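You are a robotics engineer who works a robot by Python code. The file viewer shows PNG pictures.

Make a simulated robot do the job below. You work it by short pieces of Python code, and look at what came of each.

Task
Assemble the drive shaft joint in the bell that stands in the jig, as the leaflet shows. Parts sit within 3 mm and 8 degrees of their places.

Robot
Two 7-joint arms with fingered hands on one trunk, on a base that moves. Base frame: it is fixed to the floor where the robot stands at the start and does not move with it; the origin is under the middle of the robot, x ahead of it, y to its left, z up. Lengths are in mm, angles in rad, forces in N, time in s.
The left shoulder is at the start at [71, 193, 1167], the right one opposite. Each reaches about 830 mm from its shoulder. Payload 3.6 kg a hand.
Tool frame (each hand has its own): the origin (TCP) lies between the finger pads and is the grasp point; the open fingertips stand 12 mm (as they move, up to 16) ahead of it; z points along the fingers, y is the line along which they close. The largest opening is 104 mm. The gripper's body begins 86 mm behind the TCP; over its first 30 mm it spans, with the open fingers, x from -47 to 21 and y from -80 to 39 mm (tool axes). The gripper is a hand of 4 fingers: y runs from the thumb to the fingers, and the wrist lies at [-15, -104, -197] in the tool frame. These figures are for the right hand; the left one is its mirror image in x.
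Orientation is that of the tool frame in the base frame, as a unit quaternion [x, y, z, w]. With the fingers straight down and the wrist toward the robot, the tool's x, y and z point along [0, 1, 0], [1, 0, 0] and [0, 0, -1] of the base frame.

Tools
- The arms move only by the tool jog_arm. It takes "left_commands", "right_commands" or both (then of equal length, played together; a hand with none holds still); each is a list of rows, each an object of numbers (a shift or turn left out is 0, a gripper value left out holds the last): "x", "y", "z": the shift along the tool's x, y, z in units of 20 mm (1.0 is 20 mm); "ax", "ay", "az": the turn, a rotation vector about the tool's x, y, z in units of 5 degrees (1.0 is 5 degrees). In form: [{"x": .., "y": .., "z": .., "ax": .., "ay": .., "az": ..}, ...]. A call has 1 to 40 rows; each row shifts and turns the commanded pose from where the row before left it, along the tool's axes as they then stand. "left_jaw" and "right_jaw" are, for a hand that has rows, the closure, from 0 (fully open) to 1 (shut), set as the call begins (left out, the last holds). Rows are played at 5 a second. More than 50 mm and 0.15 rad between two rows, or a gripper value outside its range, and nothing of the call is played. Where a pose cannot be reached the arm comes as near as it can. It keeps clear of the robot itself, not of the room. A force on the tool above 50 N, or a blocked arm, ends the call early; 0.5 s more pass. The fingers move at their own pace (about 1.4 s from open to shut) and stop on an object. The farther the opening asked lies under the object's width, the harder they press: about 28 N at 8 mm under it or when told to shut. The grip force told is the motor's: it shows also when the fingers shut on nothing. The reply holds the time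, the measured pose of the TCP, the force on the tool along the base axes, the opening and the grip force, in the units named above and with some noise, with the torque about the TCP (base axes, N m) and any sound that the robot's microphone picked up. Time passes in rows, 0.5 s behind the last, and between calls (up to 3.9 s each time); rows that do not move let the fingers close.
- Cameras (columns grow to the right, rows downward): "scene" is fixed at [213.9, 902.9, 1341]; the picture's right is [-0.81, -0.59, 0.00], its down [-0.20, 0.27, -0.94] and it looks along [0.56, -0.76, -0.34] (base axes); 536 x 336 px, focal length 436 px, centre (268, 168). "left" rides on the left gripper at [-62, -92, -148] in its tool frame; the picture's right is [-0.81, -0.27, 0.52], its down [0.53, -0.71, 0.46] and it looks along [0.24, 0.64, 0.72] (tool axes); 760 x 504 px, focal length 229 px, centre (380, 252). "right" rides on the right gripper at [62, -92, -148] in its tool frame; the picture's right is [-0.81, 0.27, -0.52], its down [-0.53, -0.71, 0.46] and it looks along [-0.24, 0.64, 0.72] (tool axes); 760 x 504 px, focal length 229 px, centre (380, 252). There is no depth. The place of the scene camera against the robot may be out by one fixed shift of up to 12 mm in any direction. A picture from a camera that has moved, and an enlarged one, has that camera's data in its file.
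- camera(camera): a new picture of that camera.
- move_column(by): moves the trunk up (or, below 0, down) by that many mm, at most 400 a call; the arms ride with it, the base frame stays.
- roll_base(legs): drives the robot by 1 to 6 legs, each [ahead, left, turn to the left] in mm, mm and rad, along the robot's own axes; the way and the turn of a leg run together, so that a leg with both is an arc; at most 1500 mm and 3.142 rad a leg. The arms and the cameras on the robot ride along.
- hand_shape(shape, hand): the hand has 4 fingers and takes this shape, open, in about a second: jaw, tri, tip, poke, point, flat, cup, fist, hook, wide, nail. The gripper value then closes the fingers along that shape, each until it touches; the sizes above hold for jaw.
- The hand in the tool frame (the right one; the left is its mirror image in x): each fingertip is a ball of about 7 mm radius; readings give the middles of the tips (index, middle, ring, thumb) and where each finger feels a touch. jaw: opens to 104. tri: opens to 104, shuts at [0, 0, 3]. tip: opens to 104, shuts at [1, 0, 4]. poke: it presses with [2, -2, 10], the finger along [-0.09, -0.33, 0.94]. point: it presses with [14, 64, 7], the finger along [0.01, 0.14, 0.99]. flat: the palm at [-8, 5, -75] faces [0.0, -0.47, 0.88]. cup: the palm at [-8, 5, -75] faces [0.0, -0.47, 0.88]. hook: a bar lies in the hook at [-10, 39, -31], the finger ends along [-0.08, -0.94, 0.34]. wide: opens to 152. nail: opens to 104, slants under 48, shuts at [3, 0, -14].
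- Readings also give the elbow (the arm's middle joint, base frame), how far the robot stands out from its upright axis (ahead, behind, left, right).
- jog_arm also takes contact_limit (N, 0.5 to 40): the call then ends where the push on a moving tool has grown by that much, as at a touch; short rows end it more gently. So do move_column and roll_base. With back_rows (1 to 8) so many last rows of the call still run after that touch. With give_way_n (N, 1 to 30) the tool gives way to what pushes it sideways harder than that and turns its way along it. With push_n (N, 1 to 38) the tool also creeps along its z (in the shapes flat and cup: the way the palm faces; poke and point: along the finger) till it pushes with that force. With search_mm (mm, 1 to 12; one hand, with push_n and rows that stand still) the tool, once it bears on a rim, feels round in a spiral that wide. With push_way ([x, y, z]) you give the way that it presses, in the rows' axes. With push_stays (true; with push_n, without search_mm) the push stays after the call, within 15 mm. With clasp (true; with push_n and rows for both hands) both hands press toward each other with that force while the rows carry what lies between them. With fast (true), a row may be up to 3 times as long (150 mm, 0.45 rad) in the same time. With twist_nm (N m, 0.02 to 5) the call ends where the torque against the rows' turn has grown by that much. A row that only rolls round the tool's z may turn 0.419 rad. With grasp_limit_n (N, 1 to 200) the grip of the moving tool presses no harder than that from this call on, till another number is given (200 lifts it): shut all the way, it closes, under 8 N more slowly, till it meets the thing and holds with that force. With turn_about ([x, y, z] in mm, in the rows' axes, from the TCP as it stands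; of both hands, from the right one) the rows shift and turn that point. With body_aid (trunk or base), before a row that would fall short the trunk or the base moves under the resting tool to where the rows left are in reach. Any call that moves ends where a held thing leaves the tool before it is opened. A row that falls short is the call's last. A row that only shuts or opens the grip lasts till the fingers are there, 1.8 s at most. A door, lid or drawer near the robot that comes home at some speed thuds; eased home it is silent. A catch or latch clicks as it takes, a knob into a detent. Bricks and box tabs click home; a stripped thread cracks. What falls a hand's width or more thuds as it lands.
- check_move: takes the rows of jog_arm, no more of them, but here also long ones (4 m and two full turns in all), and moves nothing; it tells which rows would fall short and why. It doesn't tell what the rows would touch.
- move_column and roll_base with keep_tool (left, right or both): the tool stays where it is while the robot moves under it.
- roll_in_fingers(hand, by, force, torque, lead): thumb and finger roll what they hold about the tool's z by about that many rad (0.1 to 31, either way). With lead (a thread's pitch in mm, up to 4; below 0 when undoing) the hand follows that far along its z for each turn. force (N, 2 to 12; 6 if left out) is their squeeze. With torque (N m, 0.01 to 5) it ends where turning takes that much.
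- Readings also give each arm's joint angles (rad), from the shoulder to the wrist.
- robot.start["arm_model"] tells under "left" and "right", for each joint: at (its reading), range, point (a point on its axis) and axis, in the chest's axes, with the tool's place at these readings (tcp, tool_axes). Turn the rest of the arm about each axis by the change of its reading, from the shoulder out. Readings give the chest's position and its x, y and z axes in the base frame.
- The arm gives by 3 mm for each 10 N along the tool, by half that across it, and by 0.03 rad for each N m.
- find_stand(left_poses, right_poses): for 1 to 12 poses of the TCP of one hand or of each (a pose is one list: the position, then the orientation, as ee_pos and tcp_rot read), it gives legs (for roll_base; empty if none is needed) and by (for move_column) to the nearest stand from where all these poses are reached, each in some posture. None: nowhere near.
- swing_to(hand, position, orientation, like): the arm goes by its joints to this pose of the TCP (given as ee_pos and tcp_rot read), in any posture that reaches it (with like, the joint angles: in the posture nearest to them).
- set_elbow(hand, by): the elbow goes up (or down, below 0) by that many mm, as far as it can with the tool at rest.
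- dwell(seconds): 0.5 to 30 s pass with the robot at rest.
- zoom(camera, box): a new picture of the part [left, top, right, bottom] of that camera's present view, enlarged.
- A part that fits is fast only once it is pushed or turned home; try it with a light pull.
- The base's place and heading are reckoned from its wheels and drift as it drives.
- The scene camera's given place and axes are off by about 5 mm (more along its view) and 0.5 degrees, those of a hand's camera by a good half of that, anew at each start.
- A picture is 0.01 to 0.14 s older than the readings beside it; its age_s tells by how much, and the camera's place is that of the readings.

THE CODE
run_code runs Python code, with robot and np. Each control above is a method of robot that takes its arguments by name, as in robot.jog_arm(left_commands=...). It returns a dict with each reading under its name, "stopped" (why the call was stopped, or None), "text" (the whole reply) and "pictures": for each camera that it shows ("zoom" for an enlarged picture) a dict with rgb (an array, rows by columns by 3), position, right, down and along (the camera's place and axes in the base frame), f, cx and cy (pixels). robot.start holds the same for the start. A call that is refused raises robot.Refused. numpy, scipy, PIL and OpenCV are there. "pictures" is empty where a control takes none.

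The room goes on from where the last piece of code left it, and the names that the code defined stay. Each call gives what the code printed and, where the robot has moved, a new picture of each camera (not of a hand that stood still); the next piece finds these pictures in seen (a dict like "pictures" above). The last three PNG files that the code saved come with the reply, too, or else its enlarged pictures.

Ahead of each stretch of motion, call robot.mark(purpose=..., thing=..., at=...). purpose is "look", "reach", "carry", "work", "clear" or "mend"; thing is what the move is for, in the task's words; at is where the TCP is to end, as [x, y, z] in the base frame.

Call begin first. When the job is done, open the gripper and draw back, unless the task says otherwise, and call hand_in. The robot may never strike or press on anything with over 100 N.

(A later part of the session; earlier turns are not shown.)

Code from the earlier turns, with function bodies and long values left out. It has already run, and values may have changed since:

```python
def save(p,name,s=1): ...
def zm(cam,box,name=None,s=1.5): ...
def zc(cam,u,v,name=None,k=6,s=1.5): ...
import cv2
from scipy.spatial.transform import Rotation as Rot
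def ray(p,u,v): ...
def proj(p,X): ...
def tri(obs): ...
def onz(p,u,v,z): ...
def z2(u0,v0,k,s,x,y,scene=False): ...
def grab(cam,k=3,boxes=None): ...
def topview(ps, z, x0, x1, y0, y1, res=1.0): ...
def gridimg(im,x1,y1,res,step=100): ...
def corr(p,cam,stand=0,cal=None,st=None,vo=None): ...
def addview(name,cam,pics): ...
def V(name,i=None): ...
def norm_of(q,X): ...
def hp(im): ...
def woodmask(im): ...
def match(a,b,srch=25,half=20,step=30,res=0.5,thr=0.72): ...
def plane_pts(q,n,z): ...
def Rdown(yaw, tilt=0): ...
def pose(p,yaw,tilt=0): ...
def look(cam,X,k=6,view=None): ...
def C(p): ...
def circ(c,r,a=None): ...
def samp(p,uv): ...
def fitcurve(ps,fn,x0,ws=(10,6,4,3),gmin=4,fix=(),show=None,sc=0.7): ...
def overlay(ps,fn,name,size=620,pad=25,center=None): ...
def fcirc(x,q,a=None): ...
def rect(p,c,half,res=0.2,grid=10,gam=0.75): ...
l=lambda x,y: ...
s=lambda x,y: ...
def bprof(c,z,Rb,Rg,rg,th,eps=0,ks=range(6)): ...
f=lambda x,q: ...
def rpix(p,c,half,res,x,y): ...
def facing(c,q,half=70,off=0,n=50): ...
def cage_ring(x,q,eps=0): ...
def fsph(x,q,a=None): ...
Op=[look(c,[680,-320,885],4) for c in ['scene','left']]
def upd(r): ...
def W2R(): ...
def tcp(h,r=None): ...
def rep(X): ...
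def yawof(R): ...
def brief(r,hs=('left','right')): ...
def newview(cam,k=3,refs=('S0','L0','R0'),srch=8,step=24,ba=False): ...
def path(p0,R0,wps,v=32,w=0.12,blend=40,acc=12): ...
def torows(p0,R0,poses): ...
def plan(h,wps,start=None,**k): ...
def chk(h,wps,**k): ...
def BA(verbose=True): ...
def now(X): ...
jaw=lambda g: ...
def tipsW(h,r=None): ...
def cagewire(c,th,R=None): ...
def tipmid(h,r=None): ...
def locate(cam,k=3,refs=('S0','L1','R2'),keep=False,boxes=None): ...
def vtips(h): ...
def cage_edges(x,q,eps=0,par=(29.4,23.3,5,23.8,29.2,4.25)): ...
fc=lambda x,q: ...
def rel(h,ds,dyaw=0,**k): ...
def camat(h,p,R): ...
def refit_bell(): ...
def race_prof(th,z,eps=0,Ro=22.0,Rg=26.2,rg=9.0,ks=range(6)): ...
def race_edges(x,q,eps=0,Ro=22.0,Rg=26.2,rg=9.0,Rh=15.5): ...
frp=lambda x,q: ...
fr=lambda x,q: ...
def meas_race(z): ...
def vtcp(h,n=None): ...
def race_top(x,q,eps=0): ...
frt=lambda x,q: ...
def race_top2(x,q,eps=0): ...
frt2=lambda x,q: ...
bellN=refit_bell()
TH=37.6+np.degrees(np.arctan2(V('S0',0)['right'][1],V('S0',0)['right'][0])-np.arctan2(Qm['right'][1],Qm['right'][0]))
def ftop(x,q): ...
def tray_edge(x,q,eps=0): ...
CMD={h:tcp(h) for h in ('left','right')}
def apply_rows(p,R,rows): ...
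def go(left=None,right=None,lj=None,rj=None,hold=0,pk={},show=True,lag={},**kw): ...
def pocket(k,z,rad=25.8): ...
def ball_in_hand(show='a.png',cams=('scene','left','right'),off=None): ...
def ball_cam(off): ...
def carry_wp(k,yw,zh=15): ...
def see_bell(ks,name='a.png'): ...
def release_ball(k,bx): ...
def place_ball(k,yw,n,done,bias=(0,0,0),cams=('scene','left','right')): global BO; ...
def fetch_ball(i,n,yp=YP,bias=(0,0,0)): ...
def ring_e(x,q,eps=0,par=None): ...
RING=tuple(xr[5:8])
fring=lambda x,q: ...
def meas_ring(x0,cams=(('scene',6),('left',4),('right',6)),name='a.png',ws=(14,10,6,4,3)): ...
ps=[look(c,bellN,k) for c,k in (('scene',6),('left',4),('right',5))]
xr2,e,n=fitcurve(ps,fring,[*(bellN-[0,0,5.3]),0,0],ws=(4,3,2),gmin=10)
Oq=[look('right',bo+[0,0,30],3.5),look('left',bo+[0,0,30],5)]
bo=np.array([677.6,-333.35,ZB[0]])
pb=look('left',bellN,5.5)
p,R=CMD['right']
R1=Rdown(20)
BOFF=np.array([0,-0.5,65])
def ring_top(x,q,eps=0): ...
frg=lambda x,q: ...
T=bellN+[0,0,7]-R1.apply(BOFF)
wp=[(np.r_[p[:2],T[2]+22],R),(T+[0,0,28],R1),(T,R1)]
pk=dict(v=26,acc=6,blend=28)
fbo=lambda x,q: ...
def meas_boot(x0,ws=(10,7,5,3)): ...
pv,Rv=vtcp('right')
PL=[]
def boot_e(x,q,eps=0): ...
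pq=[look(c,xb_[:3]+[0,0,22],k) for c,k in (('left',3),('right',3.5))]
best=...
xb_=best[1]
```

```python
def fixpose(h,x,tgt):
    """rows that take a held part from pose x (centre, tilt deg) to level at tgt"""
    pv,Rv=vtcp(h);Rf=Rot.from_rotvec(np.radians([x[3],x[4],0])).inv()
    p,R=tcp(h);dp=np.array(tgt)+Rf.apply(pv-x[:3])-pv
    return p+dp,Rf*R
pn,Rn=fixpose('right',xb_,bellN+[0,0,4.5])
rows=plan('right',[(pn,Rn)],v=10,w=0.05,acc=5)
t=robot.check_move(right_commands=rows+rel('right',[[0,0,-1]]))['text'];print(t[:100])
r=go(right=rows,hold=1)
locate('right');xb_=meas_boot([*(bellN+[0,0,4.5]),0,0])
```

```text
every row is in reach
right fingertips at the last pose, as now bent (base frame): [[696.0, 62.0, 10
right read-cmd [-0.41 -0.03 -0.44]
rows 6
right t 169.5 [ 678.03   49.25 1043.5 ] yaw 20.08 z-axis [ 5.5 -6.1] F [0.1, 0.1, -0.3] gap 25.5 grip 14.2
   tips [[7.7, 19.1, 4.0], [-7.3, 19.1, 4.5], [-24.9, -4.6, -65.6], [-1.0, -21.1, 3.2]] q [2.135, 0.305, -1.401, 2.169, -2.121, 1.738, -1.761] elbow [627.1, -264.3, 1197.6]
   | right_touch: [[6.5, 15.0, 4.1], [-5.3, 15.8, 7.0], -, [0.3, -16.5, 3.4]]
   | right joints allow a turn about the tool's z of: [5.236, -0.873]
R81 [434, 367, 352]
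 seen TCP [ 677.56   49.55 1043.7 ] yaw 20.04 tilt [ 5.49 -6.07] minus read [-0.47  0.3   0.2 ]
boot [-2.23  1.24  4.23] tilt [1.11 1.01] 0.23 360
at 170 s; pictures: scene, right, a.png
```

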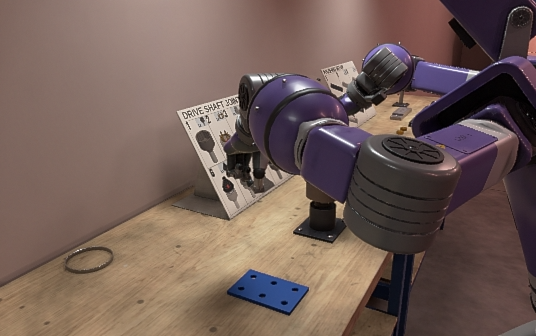

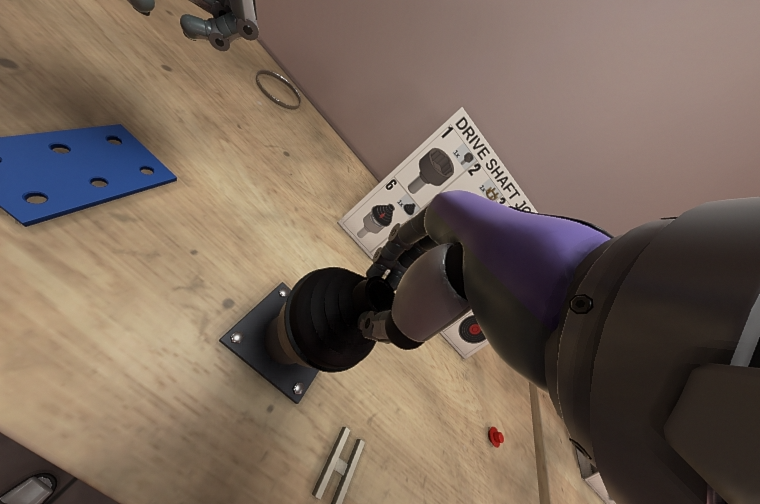

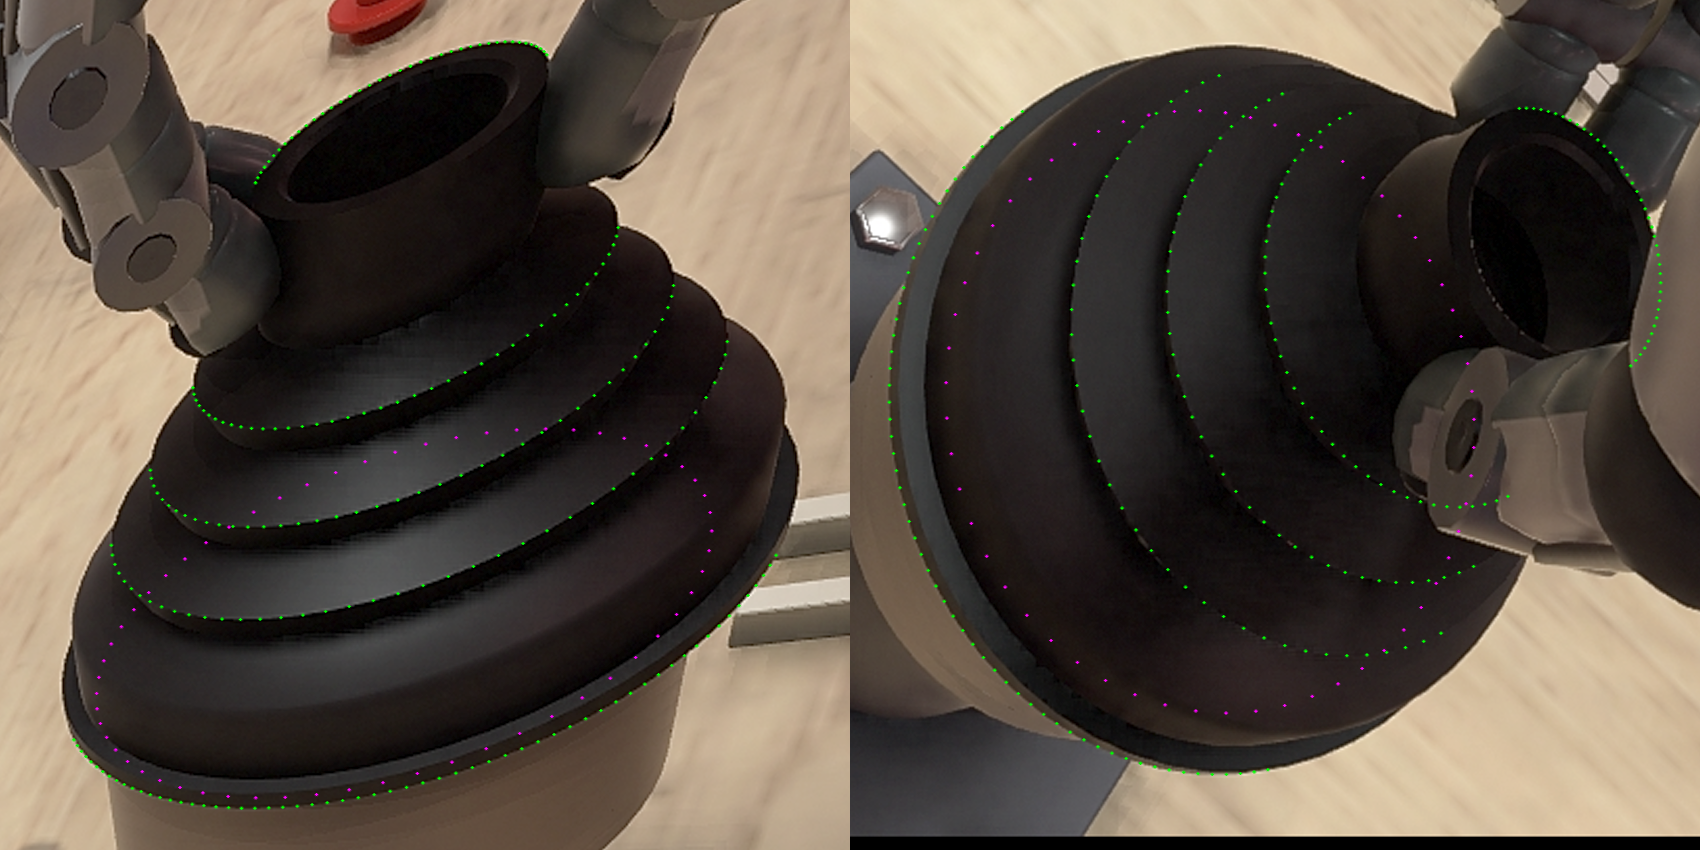

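```python
pn,Rn=fixpose('right',xb_,bellN+[0,0,2.0])
rows=plan('right',[(pn,Rn),(pn-[0,0,17],Rn)],v=3,w=0.02,acc=3,blend=0.5);print(len(rows))
r=go(right=rows,contact_limit=6)
locate('right');pv,Rv=vtcp('right')
xb_=meas_boot([*(bellN+[0,0,pv[2]-1043.7+4.2]),0,0])
```

```text
8
right read-cmd [0.4  0.69 1.04]
rows 8
right t 171.4 [ 679.83   50.06 1025.6 ] yaw 20.26 z-axis [ 6.6 -7. ] F [0.7, 0.2, 0.6] gap 25.6 grip 14.2
   tips [[7.7, 19.1, 4.0], [-7.3, 19.1, 4.5], [-24.9, -4.6, -65.6], [-1.0, -21.1, 3.2]] q [2.112, 0.3, -1.452, 2.182, -2.182, 1.73, -1.744] elbow [628.6, -258.4, 1190.7]
   | right_touch: [[6.7, 14.2, 4.1], [-5.2, 15.3, 7.6], -, [0.7, -16.0, 2.8]]
   | right joints allow a turn about the tool's z of: [5.236, -0.873]
R82 [425, 351, 358]
 seen TCP [ 679.17   49.57 1024.94] yaw 20.16 tilt [ 6.53 -6.88] minus read [-0.66 -0.49 -0.66]
boot [  0.37   0.02 -14.5 ] tilt [-0.01 -0.07] 0.23 350
at 171 s; pictures: scene, right, a.png
```

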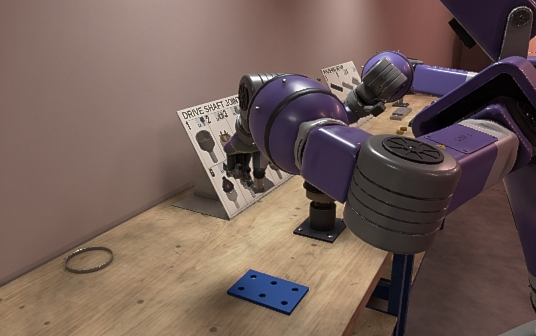

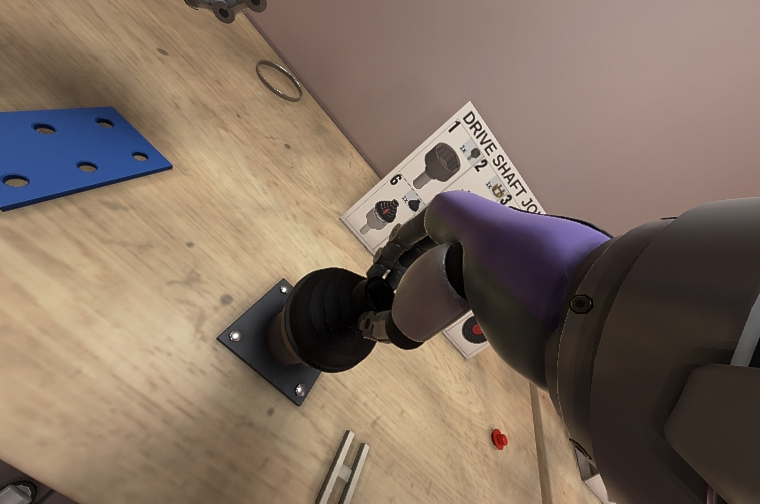

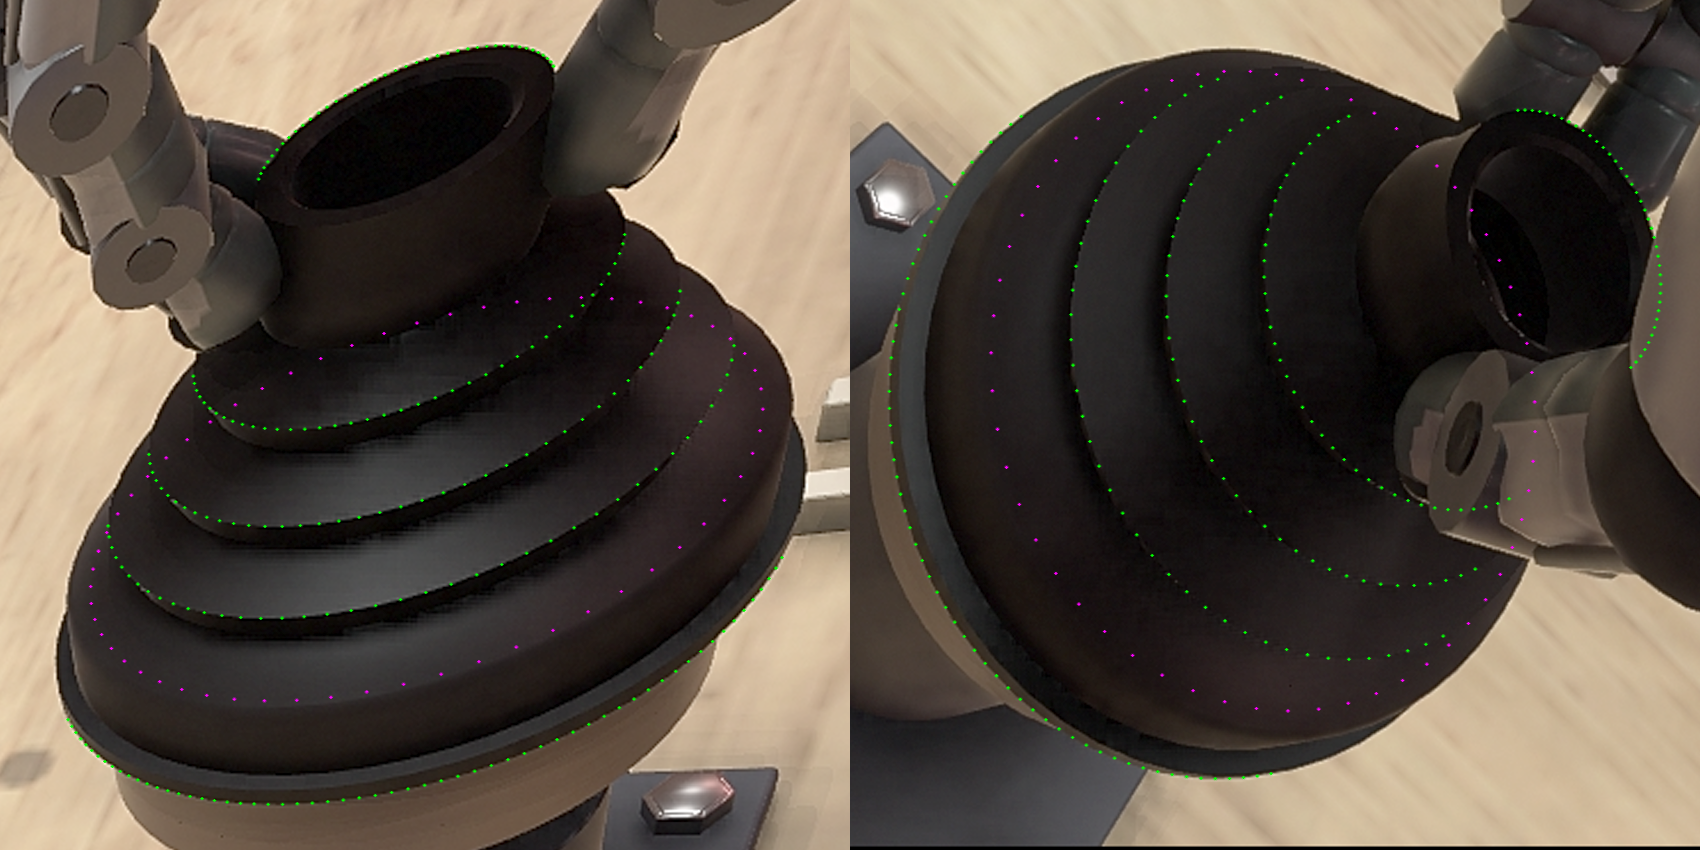

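```python
r=go(right=rel('right',[[0,0,-4]],v=1.5,acc=1.5),contact_limit=5)
locate('right');xb_=meas_boot(xb_)
```

```text
right read-cmd [-0.8  -0.78  6.58]
rows 4
STOPPED: stopped in row 3 (right hand): the force on the tool changed by as much as was asked; the commanded pose now lies on the row's line, as far along as the tool got
right t 172.5 [ 678.73   48.75 1027.4 ] yaw 20.21 z-axis [ 6.8 -6.7] F [0.1, 0.9, 4.5] gap 25.6 grip 14.0
   tips [[7.7, 19.1, 4.0], [-7.3, 19.1, 4.5], [-24.9, -4.6, -65.6], [-1.0, -21.1, 3.2]] q [2.115, 0.3, -1.45, 2.183, -2.182, 1.731, -1.744] elbow [629.7, -260.3, 1190.2]
   | right_touch: [[7.5, 15.1, 3.5], [-5.1, 16.2, 8.1], -, [0.5, -16.3, 3.1]]
   | right joints allow a turn about the tool's z of: [5.236, -0.873]
   | heard: snap
   | stopped in row 3 (right hand): the force on the tool changed by as much as was asked; the commanded pose now lies on the row's line, as far along as the tool got
R83 [422, 356, 354]
 seen TCP [ 678.97   49.59 1027.18] yaw 20.15 tilt [ 6.79 -6.77] minus read [ 0.24  0.84 -0.22]
boot [  0.04   0.03 -12.02] tilt [0.03 0.08] 0.23 355
at 172 s; pictures: scene, a.png
```

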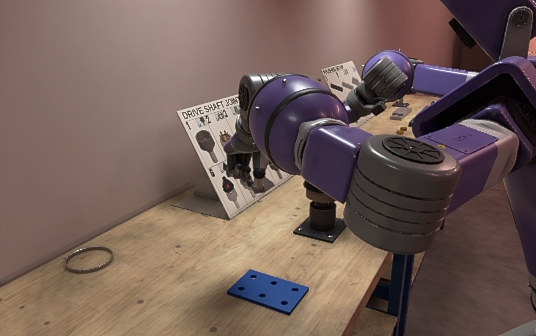

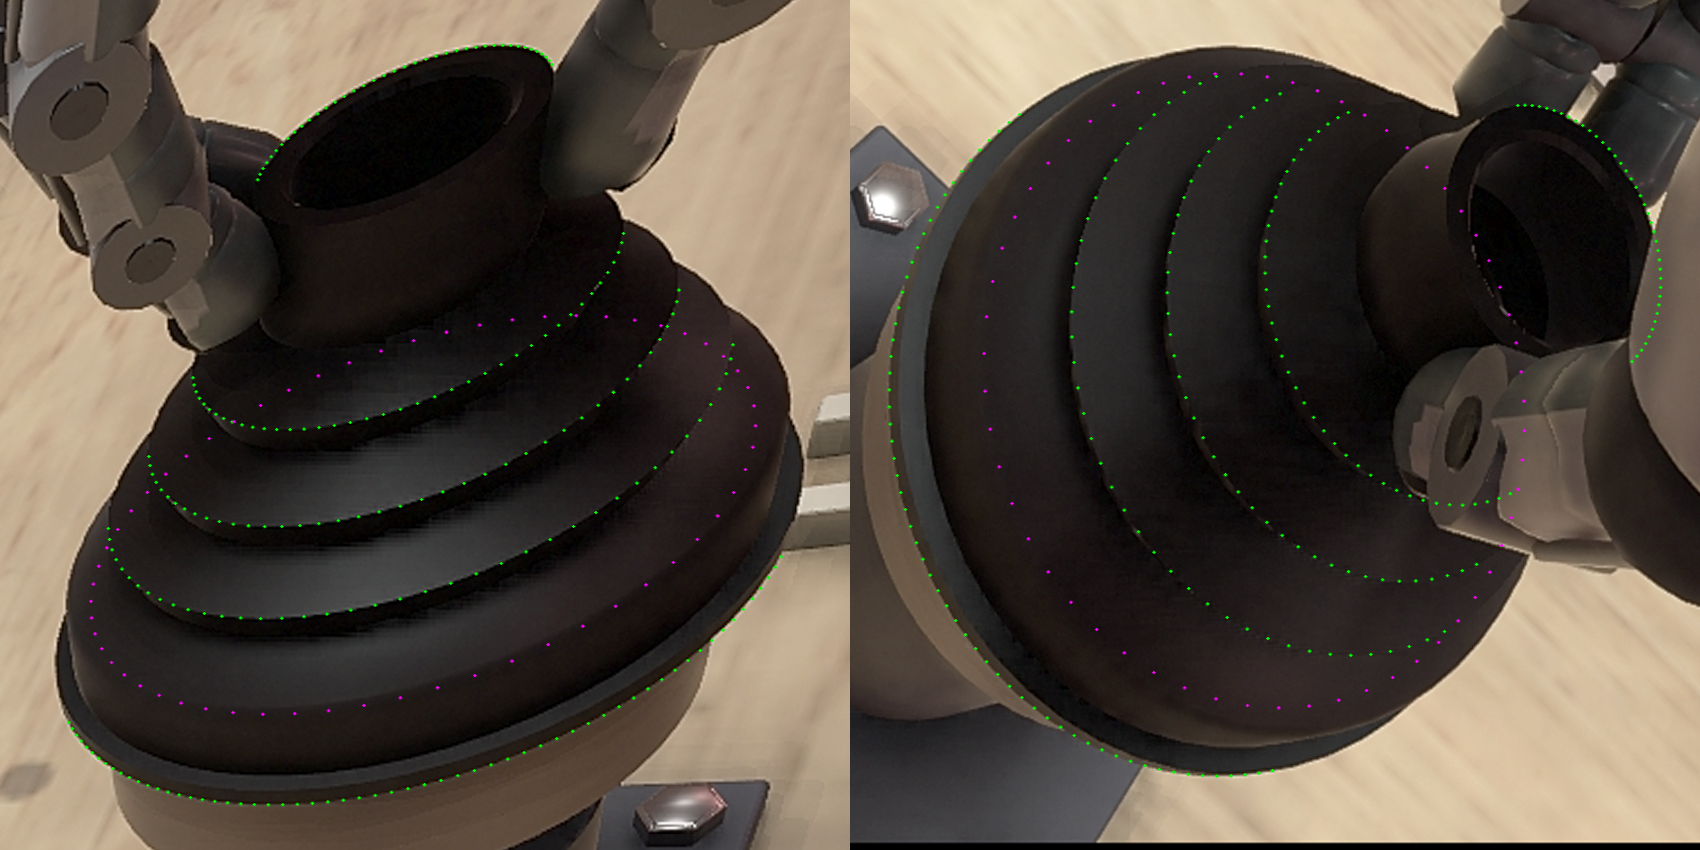

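```python
robot.mark(purpose='mend',thing='boot',at=rep(tcp('right')[0]+[0,0,14]))
r=go(right=rel('right',[[0,0,14]],v=1.5,acc=1.5),rj=1,grasp_limit_n=22,contact_limit=18)
locate('right');pv,Rv=vtcp('right')
def bell_check():
    pl=[look('left',bellN-[0,0,20],3.5)]
    x,e,n=fitcurve(pl,lambda x,q:fcirc(x,q,facing(x,q,80)),[*(bellN-[0,0,40]),42],ws=(6,4,3),fix=(1,3));print('bell lower edge',x[:3]-bellN,e,n)
xb_=meas_boot(xb_);bell_check()
```

```text
right read-cmd [ 1.6   0.41 -3.1 ]
rows 11
right t 175.0 [ 680.33   49.16 1038.3 ] yaw 20.11 z-axis [ 6.7 -6.8] F [0.2, -0.3, -0.7] gap 22.8 grip 21.9
   tips [[8.7, 17.4, 3.9], [-8.9, 17.6, 3.2], [-24.9, -4.6, -65.6], [1.0, -21.0, 2.9]] q [2.135, 0.302, -1.426, 2.176, -2.149, 1.74, -1.754] elbow [624.8, -262.1, 1197.7]
   | right_touch: [[6.8, 15.1, 4.5], [-6.2, 13.6, 5.3], -, [-0.5, -15.8, 3.0]]
   | right joints allow a turn about the tool's z of: [5.061, -0.873]
   | heard: pop
R84 [432, 368, 353]
 seen TCP [ 679.36   49.06 1039.03] yaw 20.14 tilt [ 6.69 -6.79] minus read [-0.97 -0.1   0.73]
boot [  2.07  -0.63 -15.37] tilt [-0.63 -1.78] 1.21 117
bell lower edge [  0.35   0.   -37.79] 0.24 50
at 175 s; pictures: scene, right, a.png
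```

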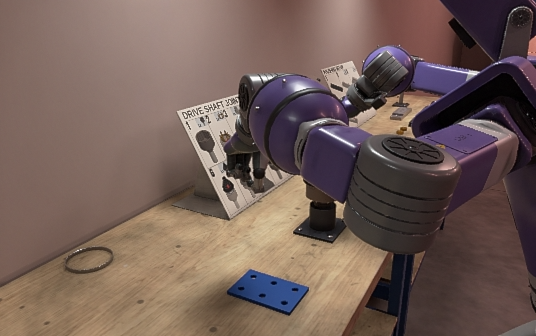

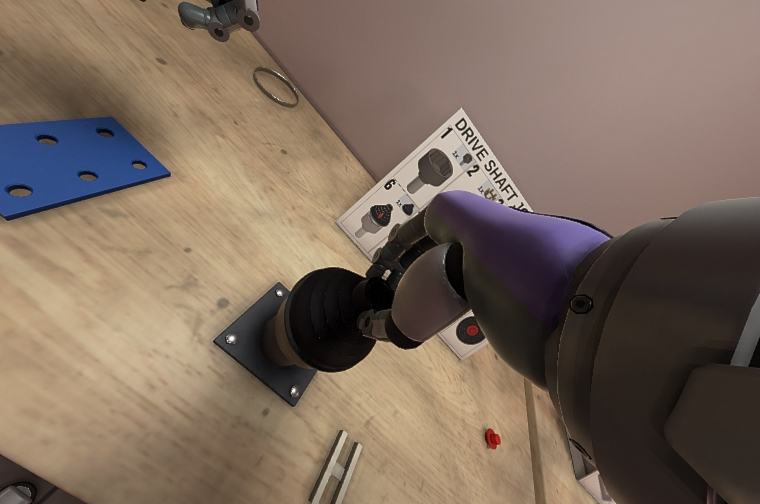

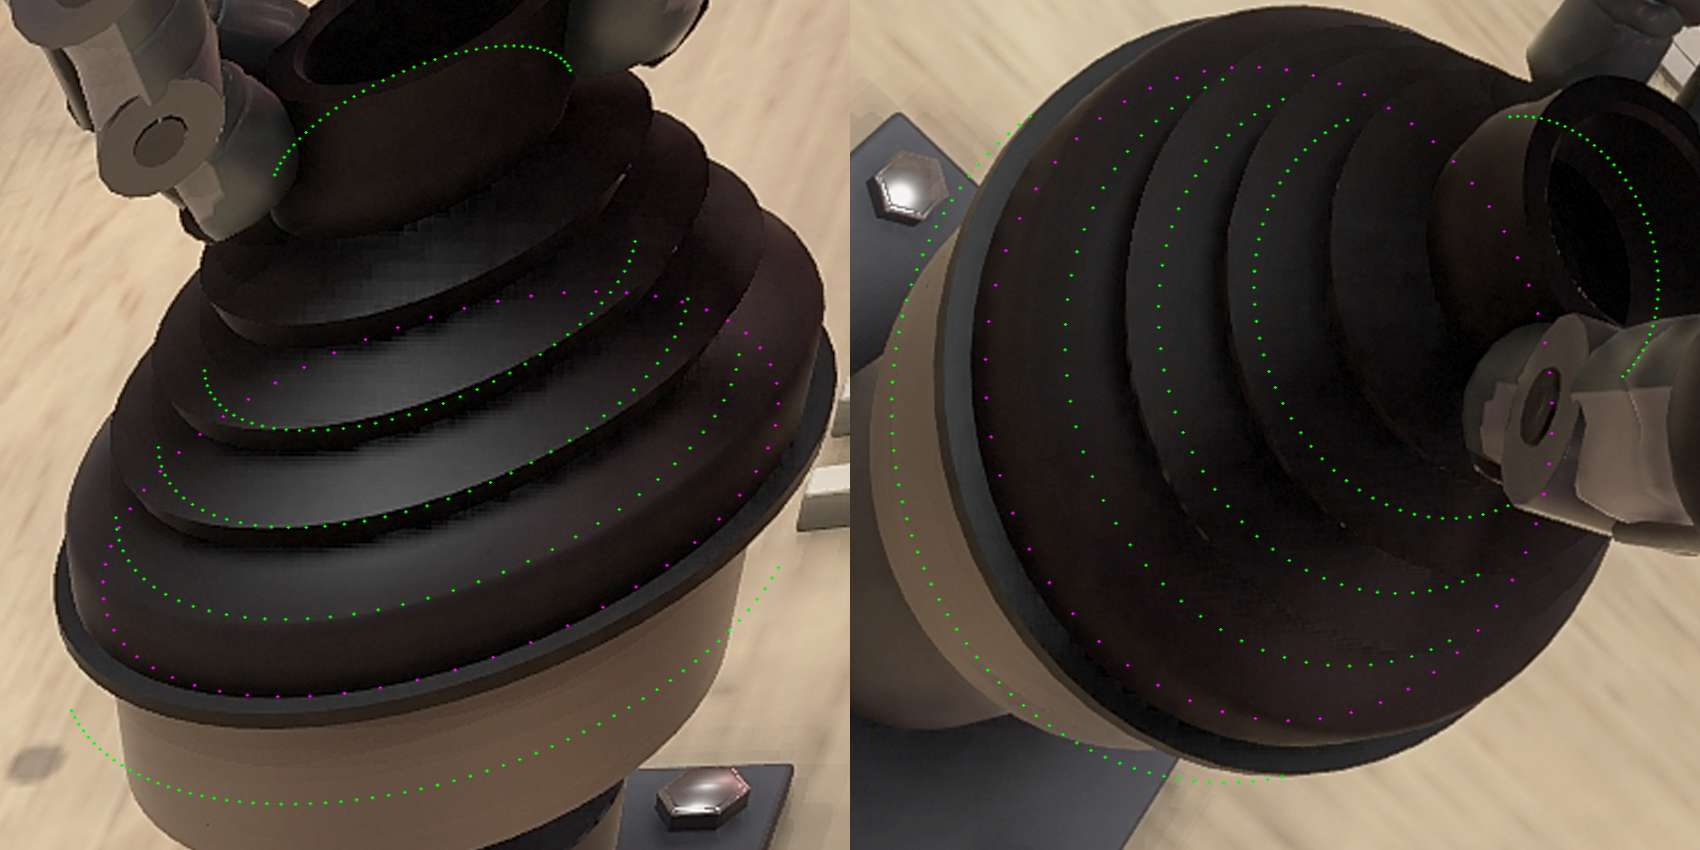

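```python
pv,Rv=vtcp('right');xb_=meas_boot([*(bellN+[0,0,-0.5]),0,0]);BOFF=Rv.inv().apply(xb_[:3]-pv)
p,R=CMD['right']
robot.mark(purpose='mend',thing='blue ring',at=rep(bellN+[0,0,13]))
r=upd(robot.hand_shape(shape='tip',hand='left'))
R1=Rdown(TH-90);T=bellN+[0,0,13.5+12]
wl=[(T+[0,0,28],R1),(T,R1)];wr=[(p+[0,0,40],R),(p+[0,-215,40],R)];pk=dict(v=26,acc=8,blend=18)
print(robot.check_move(right_commands=plan('right',wr,start=CMD['right'],**pk))['text'][:100])
r=go(left=wl,right=wr,lj=jaw(35),pk=pk,lag={'left':5})
locate('left');locate('right');tw=vtips('left');print(tw[[0,3]]-bellN)
ps=[look(c,bellN+[0,0,12],k) for c,k in (('scene',6),('left',4),('right',5))]
overlay(ps,lambda q:[circ(bellN,42)[::3],np.concatenate([fsph([*tw[i],7],q)[0] for i in (0,3)])],'a.png',620,20)
```

```text
boot [ 1.03 -0.1  -0.73] tilt [ 0.65 -0.52] 0.21 352
every row is in reach
right fingertips at the last pose, as now bent (base frame): [[696.0, -153.0, 
left read-cmd [ 0.09 -0.95 -0.33]
right read-cmd [ 0.74 -0.1  -0.53]
rows 20
left t 180.4 [681.33  47.76 998.8 ] yaw -52.69 z-axis [ 0.3 -0. ] F [0.9, -0.6, 0.3] gap 34.6 grip 0.0
   tips [[0.4, 23.0, 4.2], [9.3, -3.6, -47.5], [24.9, -7.1, -55.4], [0.1, -25.4, 3.2]] q [-0.461, 2.368, 0.967, 2.241, 1.454, -0.623, 0.609] elbow [533.4, 391.2, 1291.7]
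right t 180.4 [ 679.87 -166.24 1080.1 ] yaw 20.20 z-axis [ 6.7 -7. ] F [0.3, 0.4, -1.0] gap 21.9 grip 22.0
   tips [[8.2, 17.8, 3.1], [-8.9, 17.6, 3.2], [-24.9, -4.6, -65.6], [0.5, -21.6, 2.8]] q [2.171, 1.103, -1.248, 2.429, -1.887, 1.513, -2.225] elbow [484.8, -461.0, 1193.7]
   | right_touch: [[7.4, 14.0, 3.6], [-6.6, 14.8, 4.6], -, [0.0, -16.3, 3.7]]
   | left joints allow a turn about the tool's z of: [1.396, -1.047]
   | right joints allow a turn about the tool's z of: [5.411, -0.524]
L85 [279, 276, 254]
 seen TCP [682.64  48.26 999.03] yaw -52.79 tilt [0.13 0.02] minus read [1.3  0.51 0.23]
R86 [160, 79, 182]
 seen TCP [ 679.45 -165.99 1080.07] yaw 20.18 tilt [ 6.65 -6.96] minus read [-0.42  0.26 -0.03]
[[ 15.64 -18.52  21.23]
 [-13.87  19.84  22.17]]
at 180 s; pictures: scene, right, left, a.png
```

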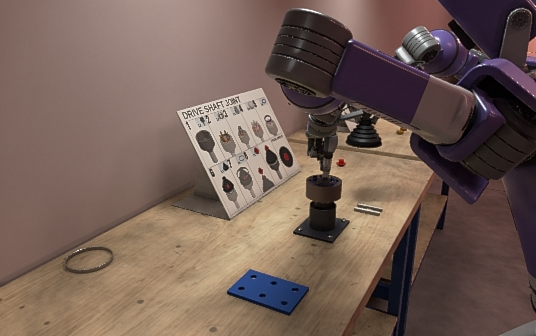

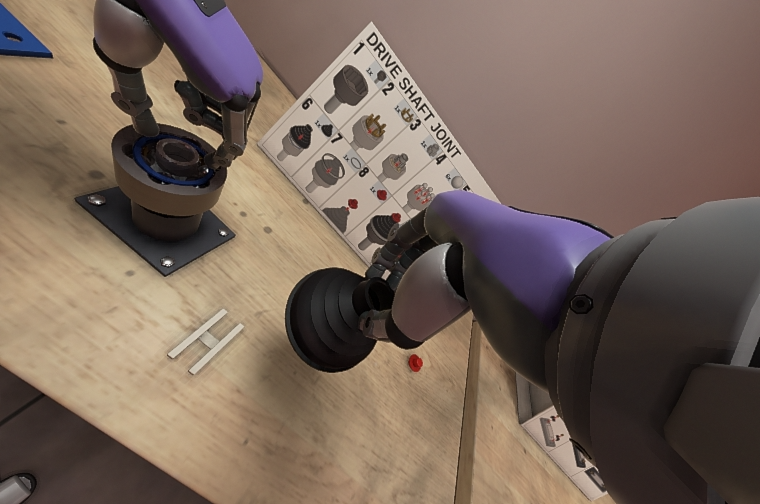

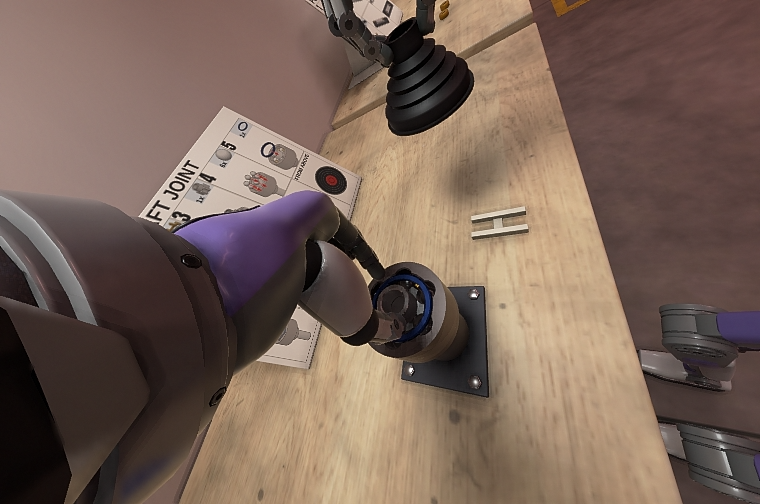

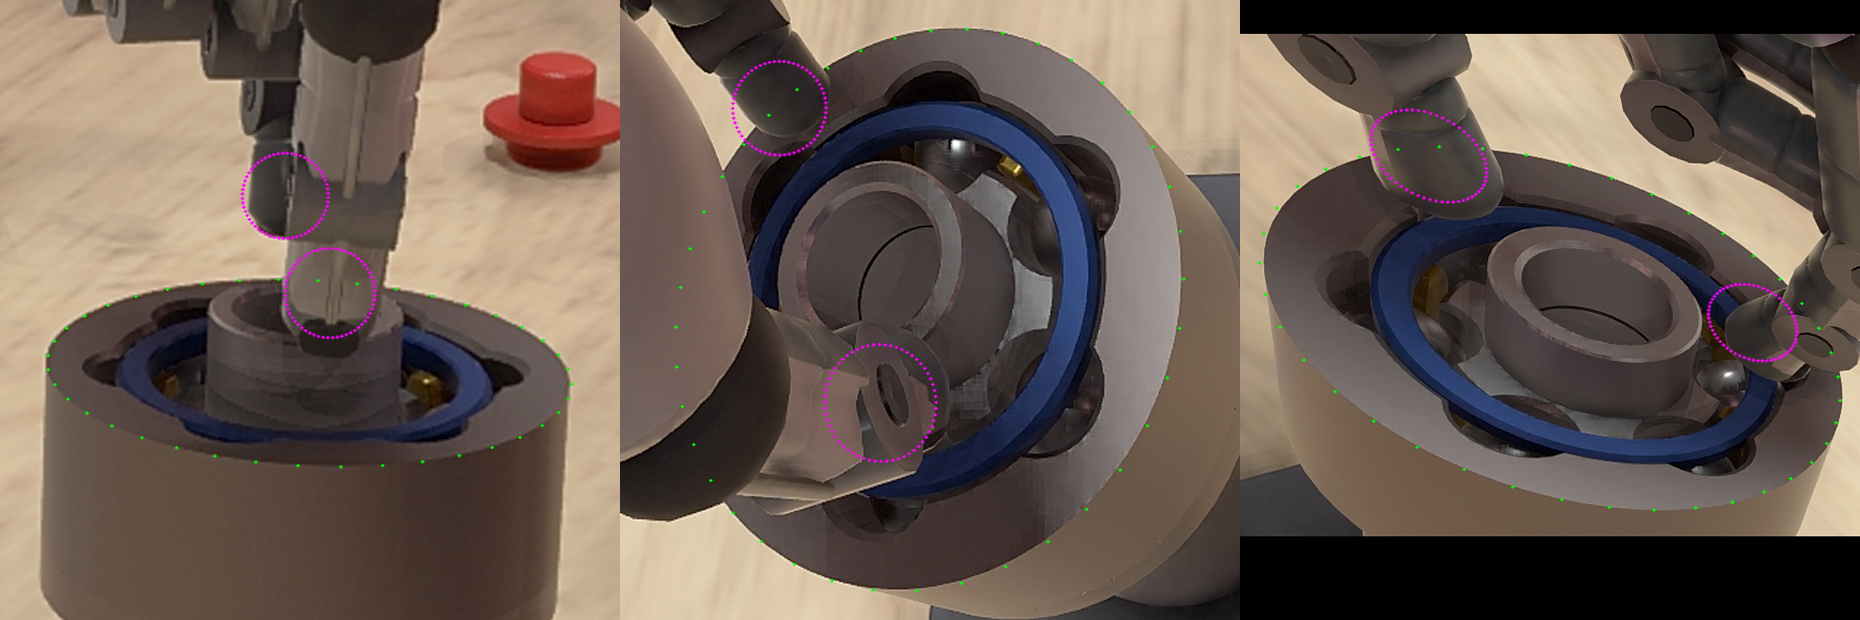

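```python
pv,Rv=vtcp('left')
def toolplane(p,pv,Rv,x0,y0,y1,z0,z1,res=0.06):
    yy=np.arange(y0,y1,res);zz=np.arange(z0,z1,res);Xt=np.stack([np.full((len(zz),len(yy)),x0),*np.meshgrid(yy,zz)],-1)
    Xw=Rv.apply(Xt.reshape(-1,3)).reshape(Xt.shape)+pv
    im=cv2.remap(p['rgb'],*(proj(C(p),Xw)-.5).astype(np.float32).transpose(2,0,1),cv2.INTER_CUBIC);im=(255*(im/255.)**.6).astype(np.uint8)
    for y in range(int(np.ceil(y0/5))*5,int(y1),5):
        for z in range(int(np.ceil(z0/5))*5,int(z1),5): cv2.circle(im,(int((y-y0)/res),int((z-z0)/res)),2,(0,255,0),-1)
        cv2.putText(im,str(y),(int((y-y0)/res)-10,14),0,.5,(0,255,255),1)
    for z in range(int(np.ceil(z0/5))*5,int(z1),5): cv2.putText(im,str(z),(2,int((z-z0)/res)+5),0,.5,(0,255,255),1)
    return im
pr=look('right',pv+Rv.apply([0,0,5]),5);pl=look('left',pv+Rv.apply([0,0,5]),4.5)
save(np.concatenate([toolplane(p_,pv,Rv,-0.7,-45,45,-10,22) for p_ in (pr,pl)],0),'a.png')
print('bell axis in tool',Rv.inv().apply(bellN-pv))
```

```text
bell axis in tool [-0.9  -1.24 25.4 ]
at 180 s; pictures: a.png
```

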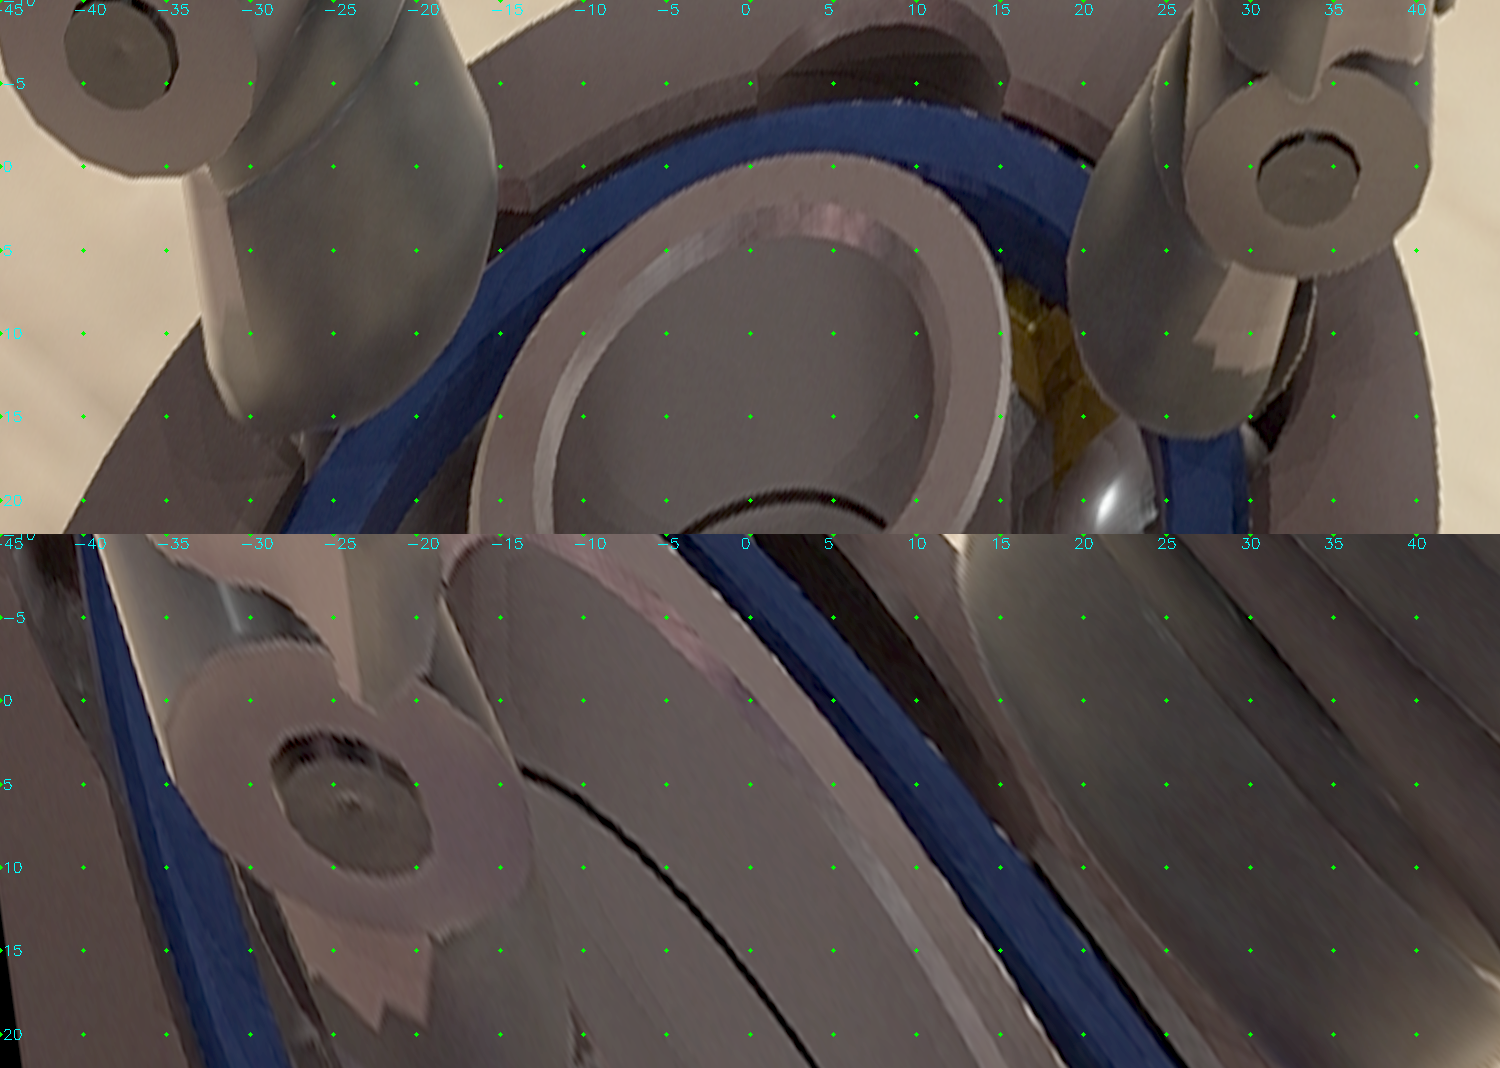

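```python
d=Rv.apply([-0.3,-0.6,0])
r=go(left=rel('left',[d+[0,0,-5],d+[0,0,-15]],v=3,acc=3,blend=1),contact_limit=3)
locate('left');pv,Rv=vtcp('left');print('bell axis in tool',Rv.inv().apply(bellN-pv))
ps=[look(c,bellN+[0,0,3],k) for c,k in (('scene',6),('left',4),('right',4.5))]
overlay(ps,lambda q:[circ(bellN,42)[::6]],'a.png',620,10)
```

```text
left read-cmd [1.22 0.18 4.05]
rows 6
STOPPED: stopped in row 6 (left hand): the force on the tool changed by as much as was asked; the commanded pose now lies on the row's line, as far along as the tool got
left t 182.4 [681.83  48.96 988.1 ] yaw -52.69 z-axis [ 0.3 -0.1] F [-0.3, 0.6, 1.9] gap 34.8 grip 0.1
   tips [[0.4, 23.0, 4.2], [9.3, -3.6, -47.5], [24.9, -7.1, -55.4], [0.1, -26.1, 3.1]] q [-0.485, 2.37, 0.949, 2.248, 1.393, -0.607, 0.646] elbow [537.3, 391.3, 1286.4]
   | left_touch: [[-4.0, 26.6, 12.3], -, -, [-3.5, -29.0, 11.6]]
   | right_touch: [[7.1, 14.4, 4.1], [-7.0, 14.0, 4.9], -, [0.6, -15.9, 2.7]]
   | left joints allow a turn about the tool's z of: [1.396, -1.047]
   | heard: snap
   | stopped in row 6 (left hand): the force on the tool changed by as much as was asked; the commanded pose now lies on the row's line, as far along as the tool got
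L87 [272, 272, 250]
 seen TCP [681.79  48.89 987.02] yaw -52.82 tilt [ 0.18 -0.04] minus read [-0.04 -0.07 -1.08]
bell axis in tool [-0.58 -0.23 13.39]
at 182 s; pictures: scene, left, a.png
```

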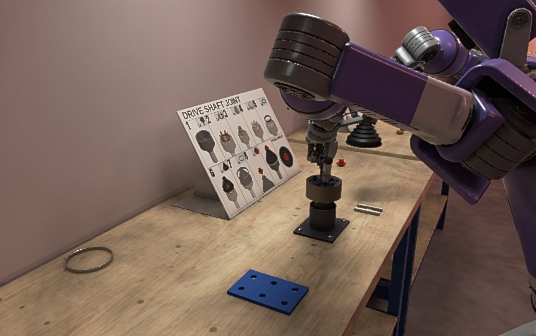

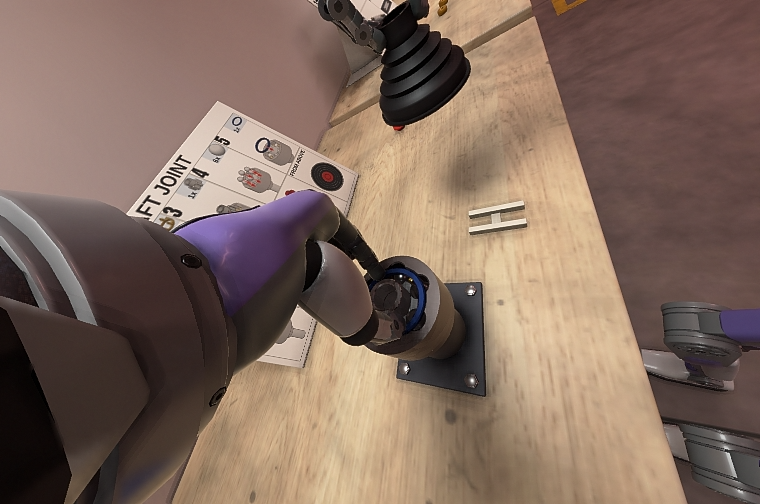

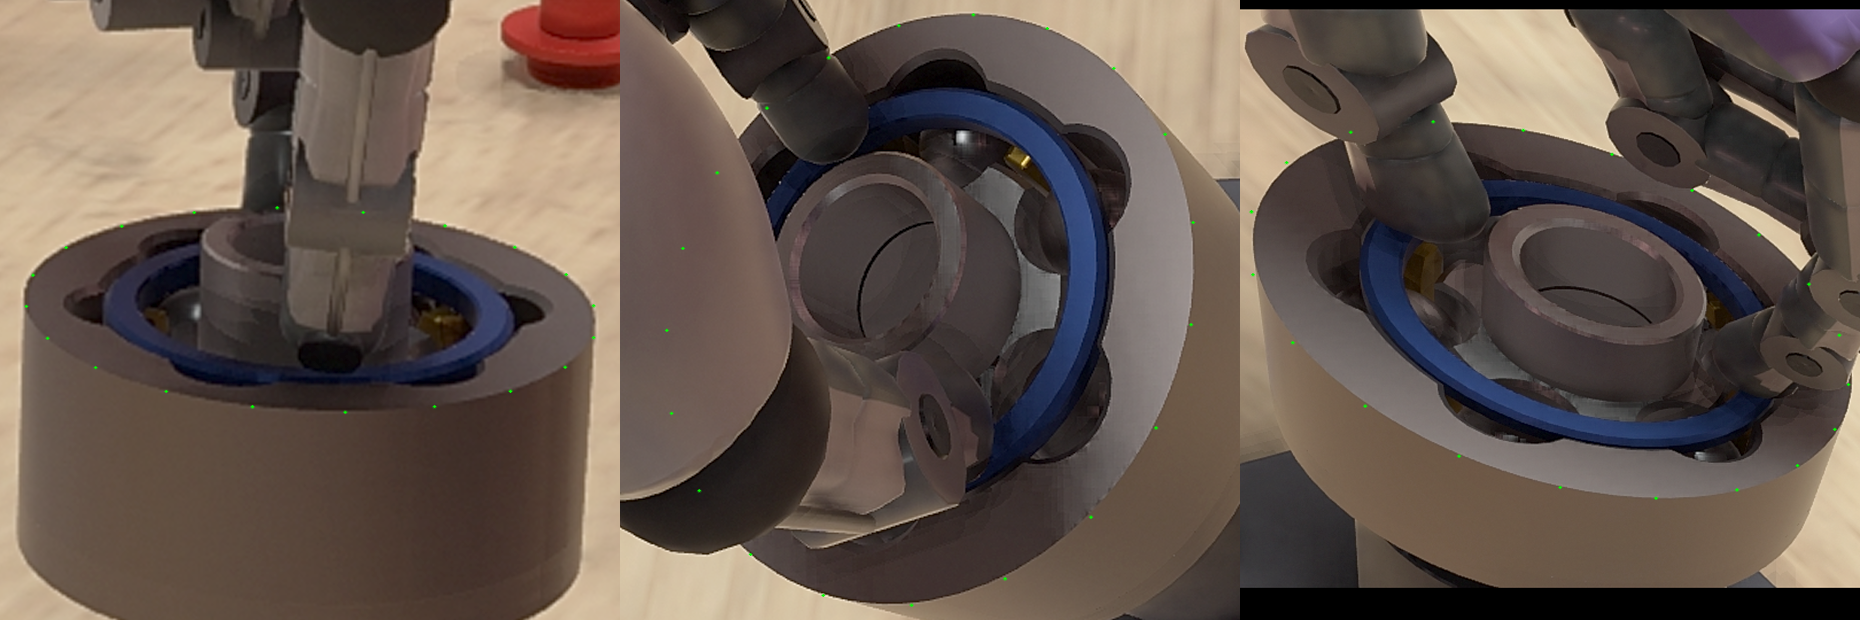

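```python
locate('right')
ps=[look(c,bellN+[0,0,3],k) for c,k in (('scene',6),('left',4),('right',4.5))]
x,e,n=fitcurve(ps,frg,[*(bellN-[0,0,3.5]),0,0],ws=(12,8,4,3,2),gmin=10);print('ring',x[:3]-bellN,x[3:],e,n)
xh,e,n=fitcurve(ps,frt,[*(bellN+[0.3,0,-30]),36],ws=(8,5,3),gmin=5);print('race',xh[:3]-bellN,xh[3],e,n)
overlay(ps,lambda q:[ring_top(x,q),frt(xh,q)[0]],'a.png',620,40)
```

```text
R88 [165, 81, 184]
 seen TCP [ 679.3  -165.92 1079.93] yaw 20.19 tilt [ 6.64 -6.96] minus read [-0.37  0.23 -0.07]
ring [ 0.25 -0.17 -4.31] [0.09 0.2 ] 0.48 228
race [  1.06  -0.27 -29.88] 33.584941476084225 0.72 335
at 182 s; pictures: a.png
```

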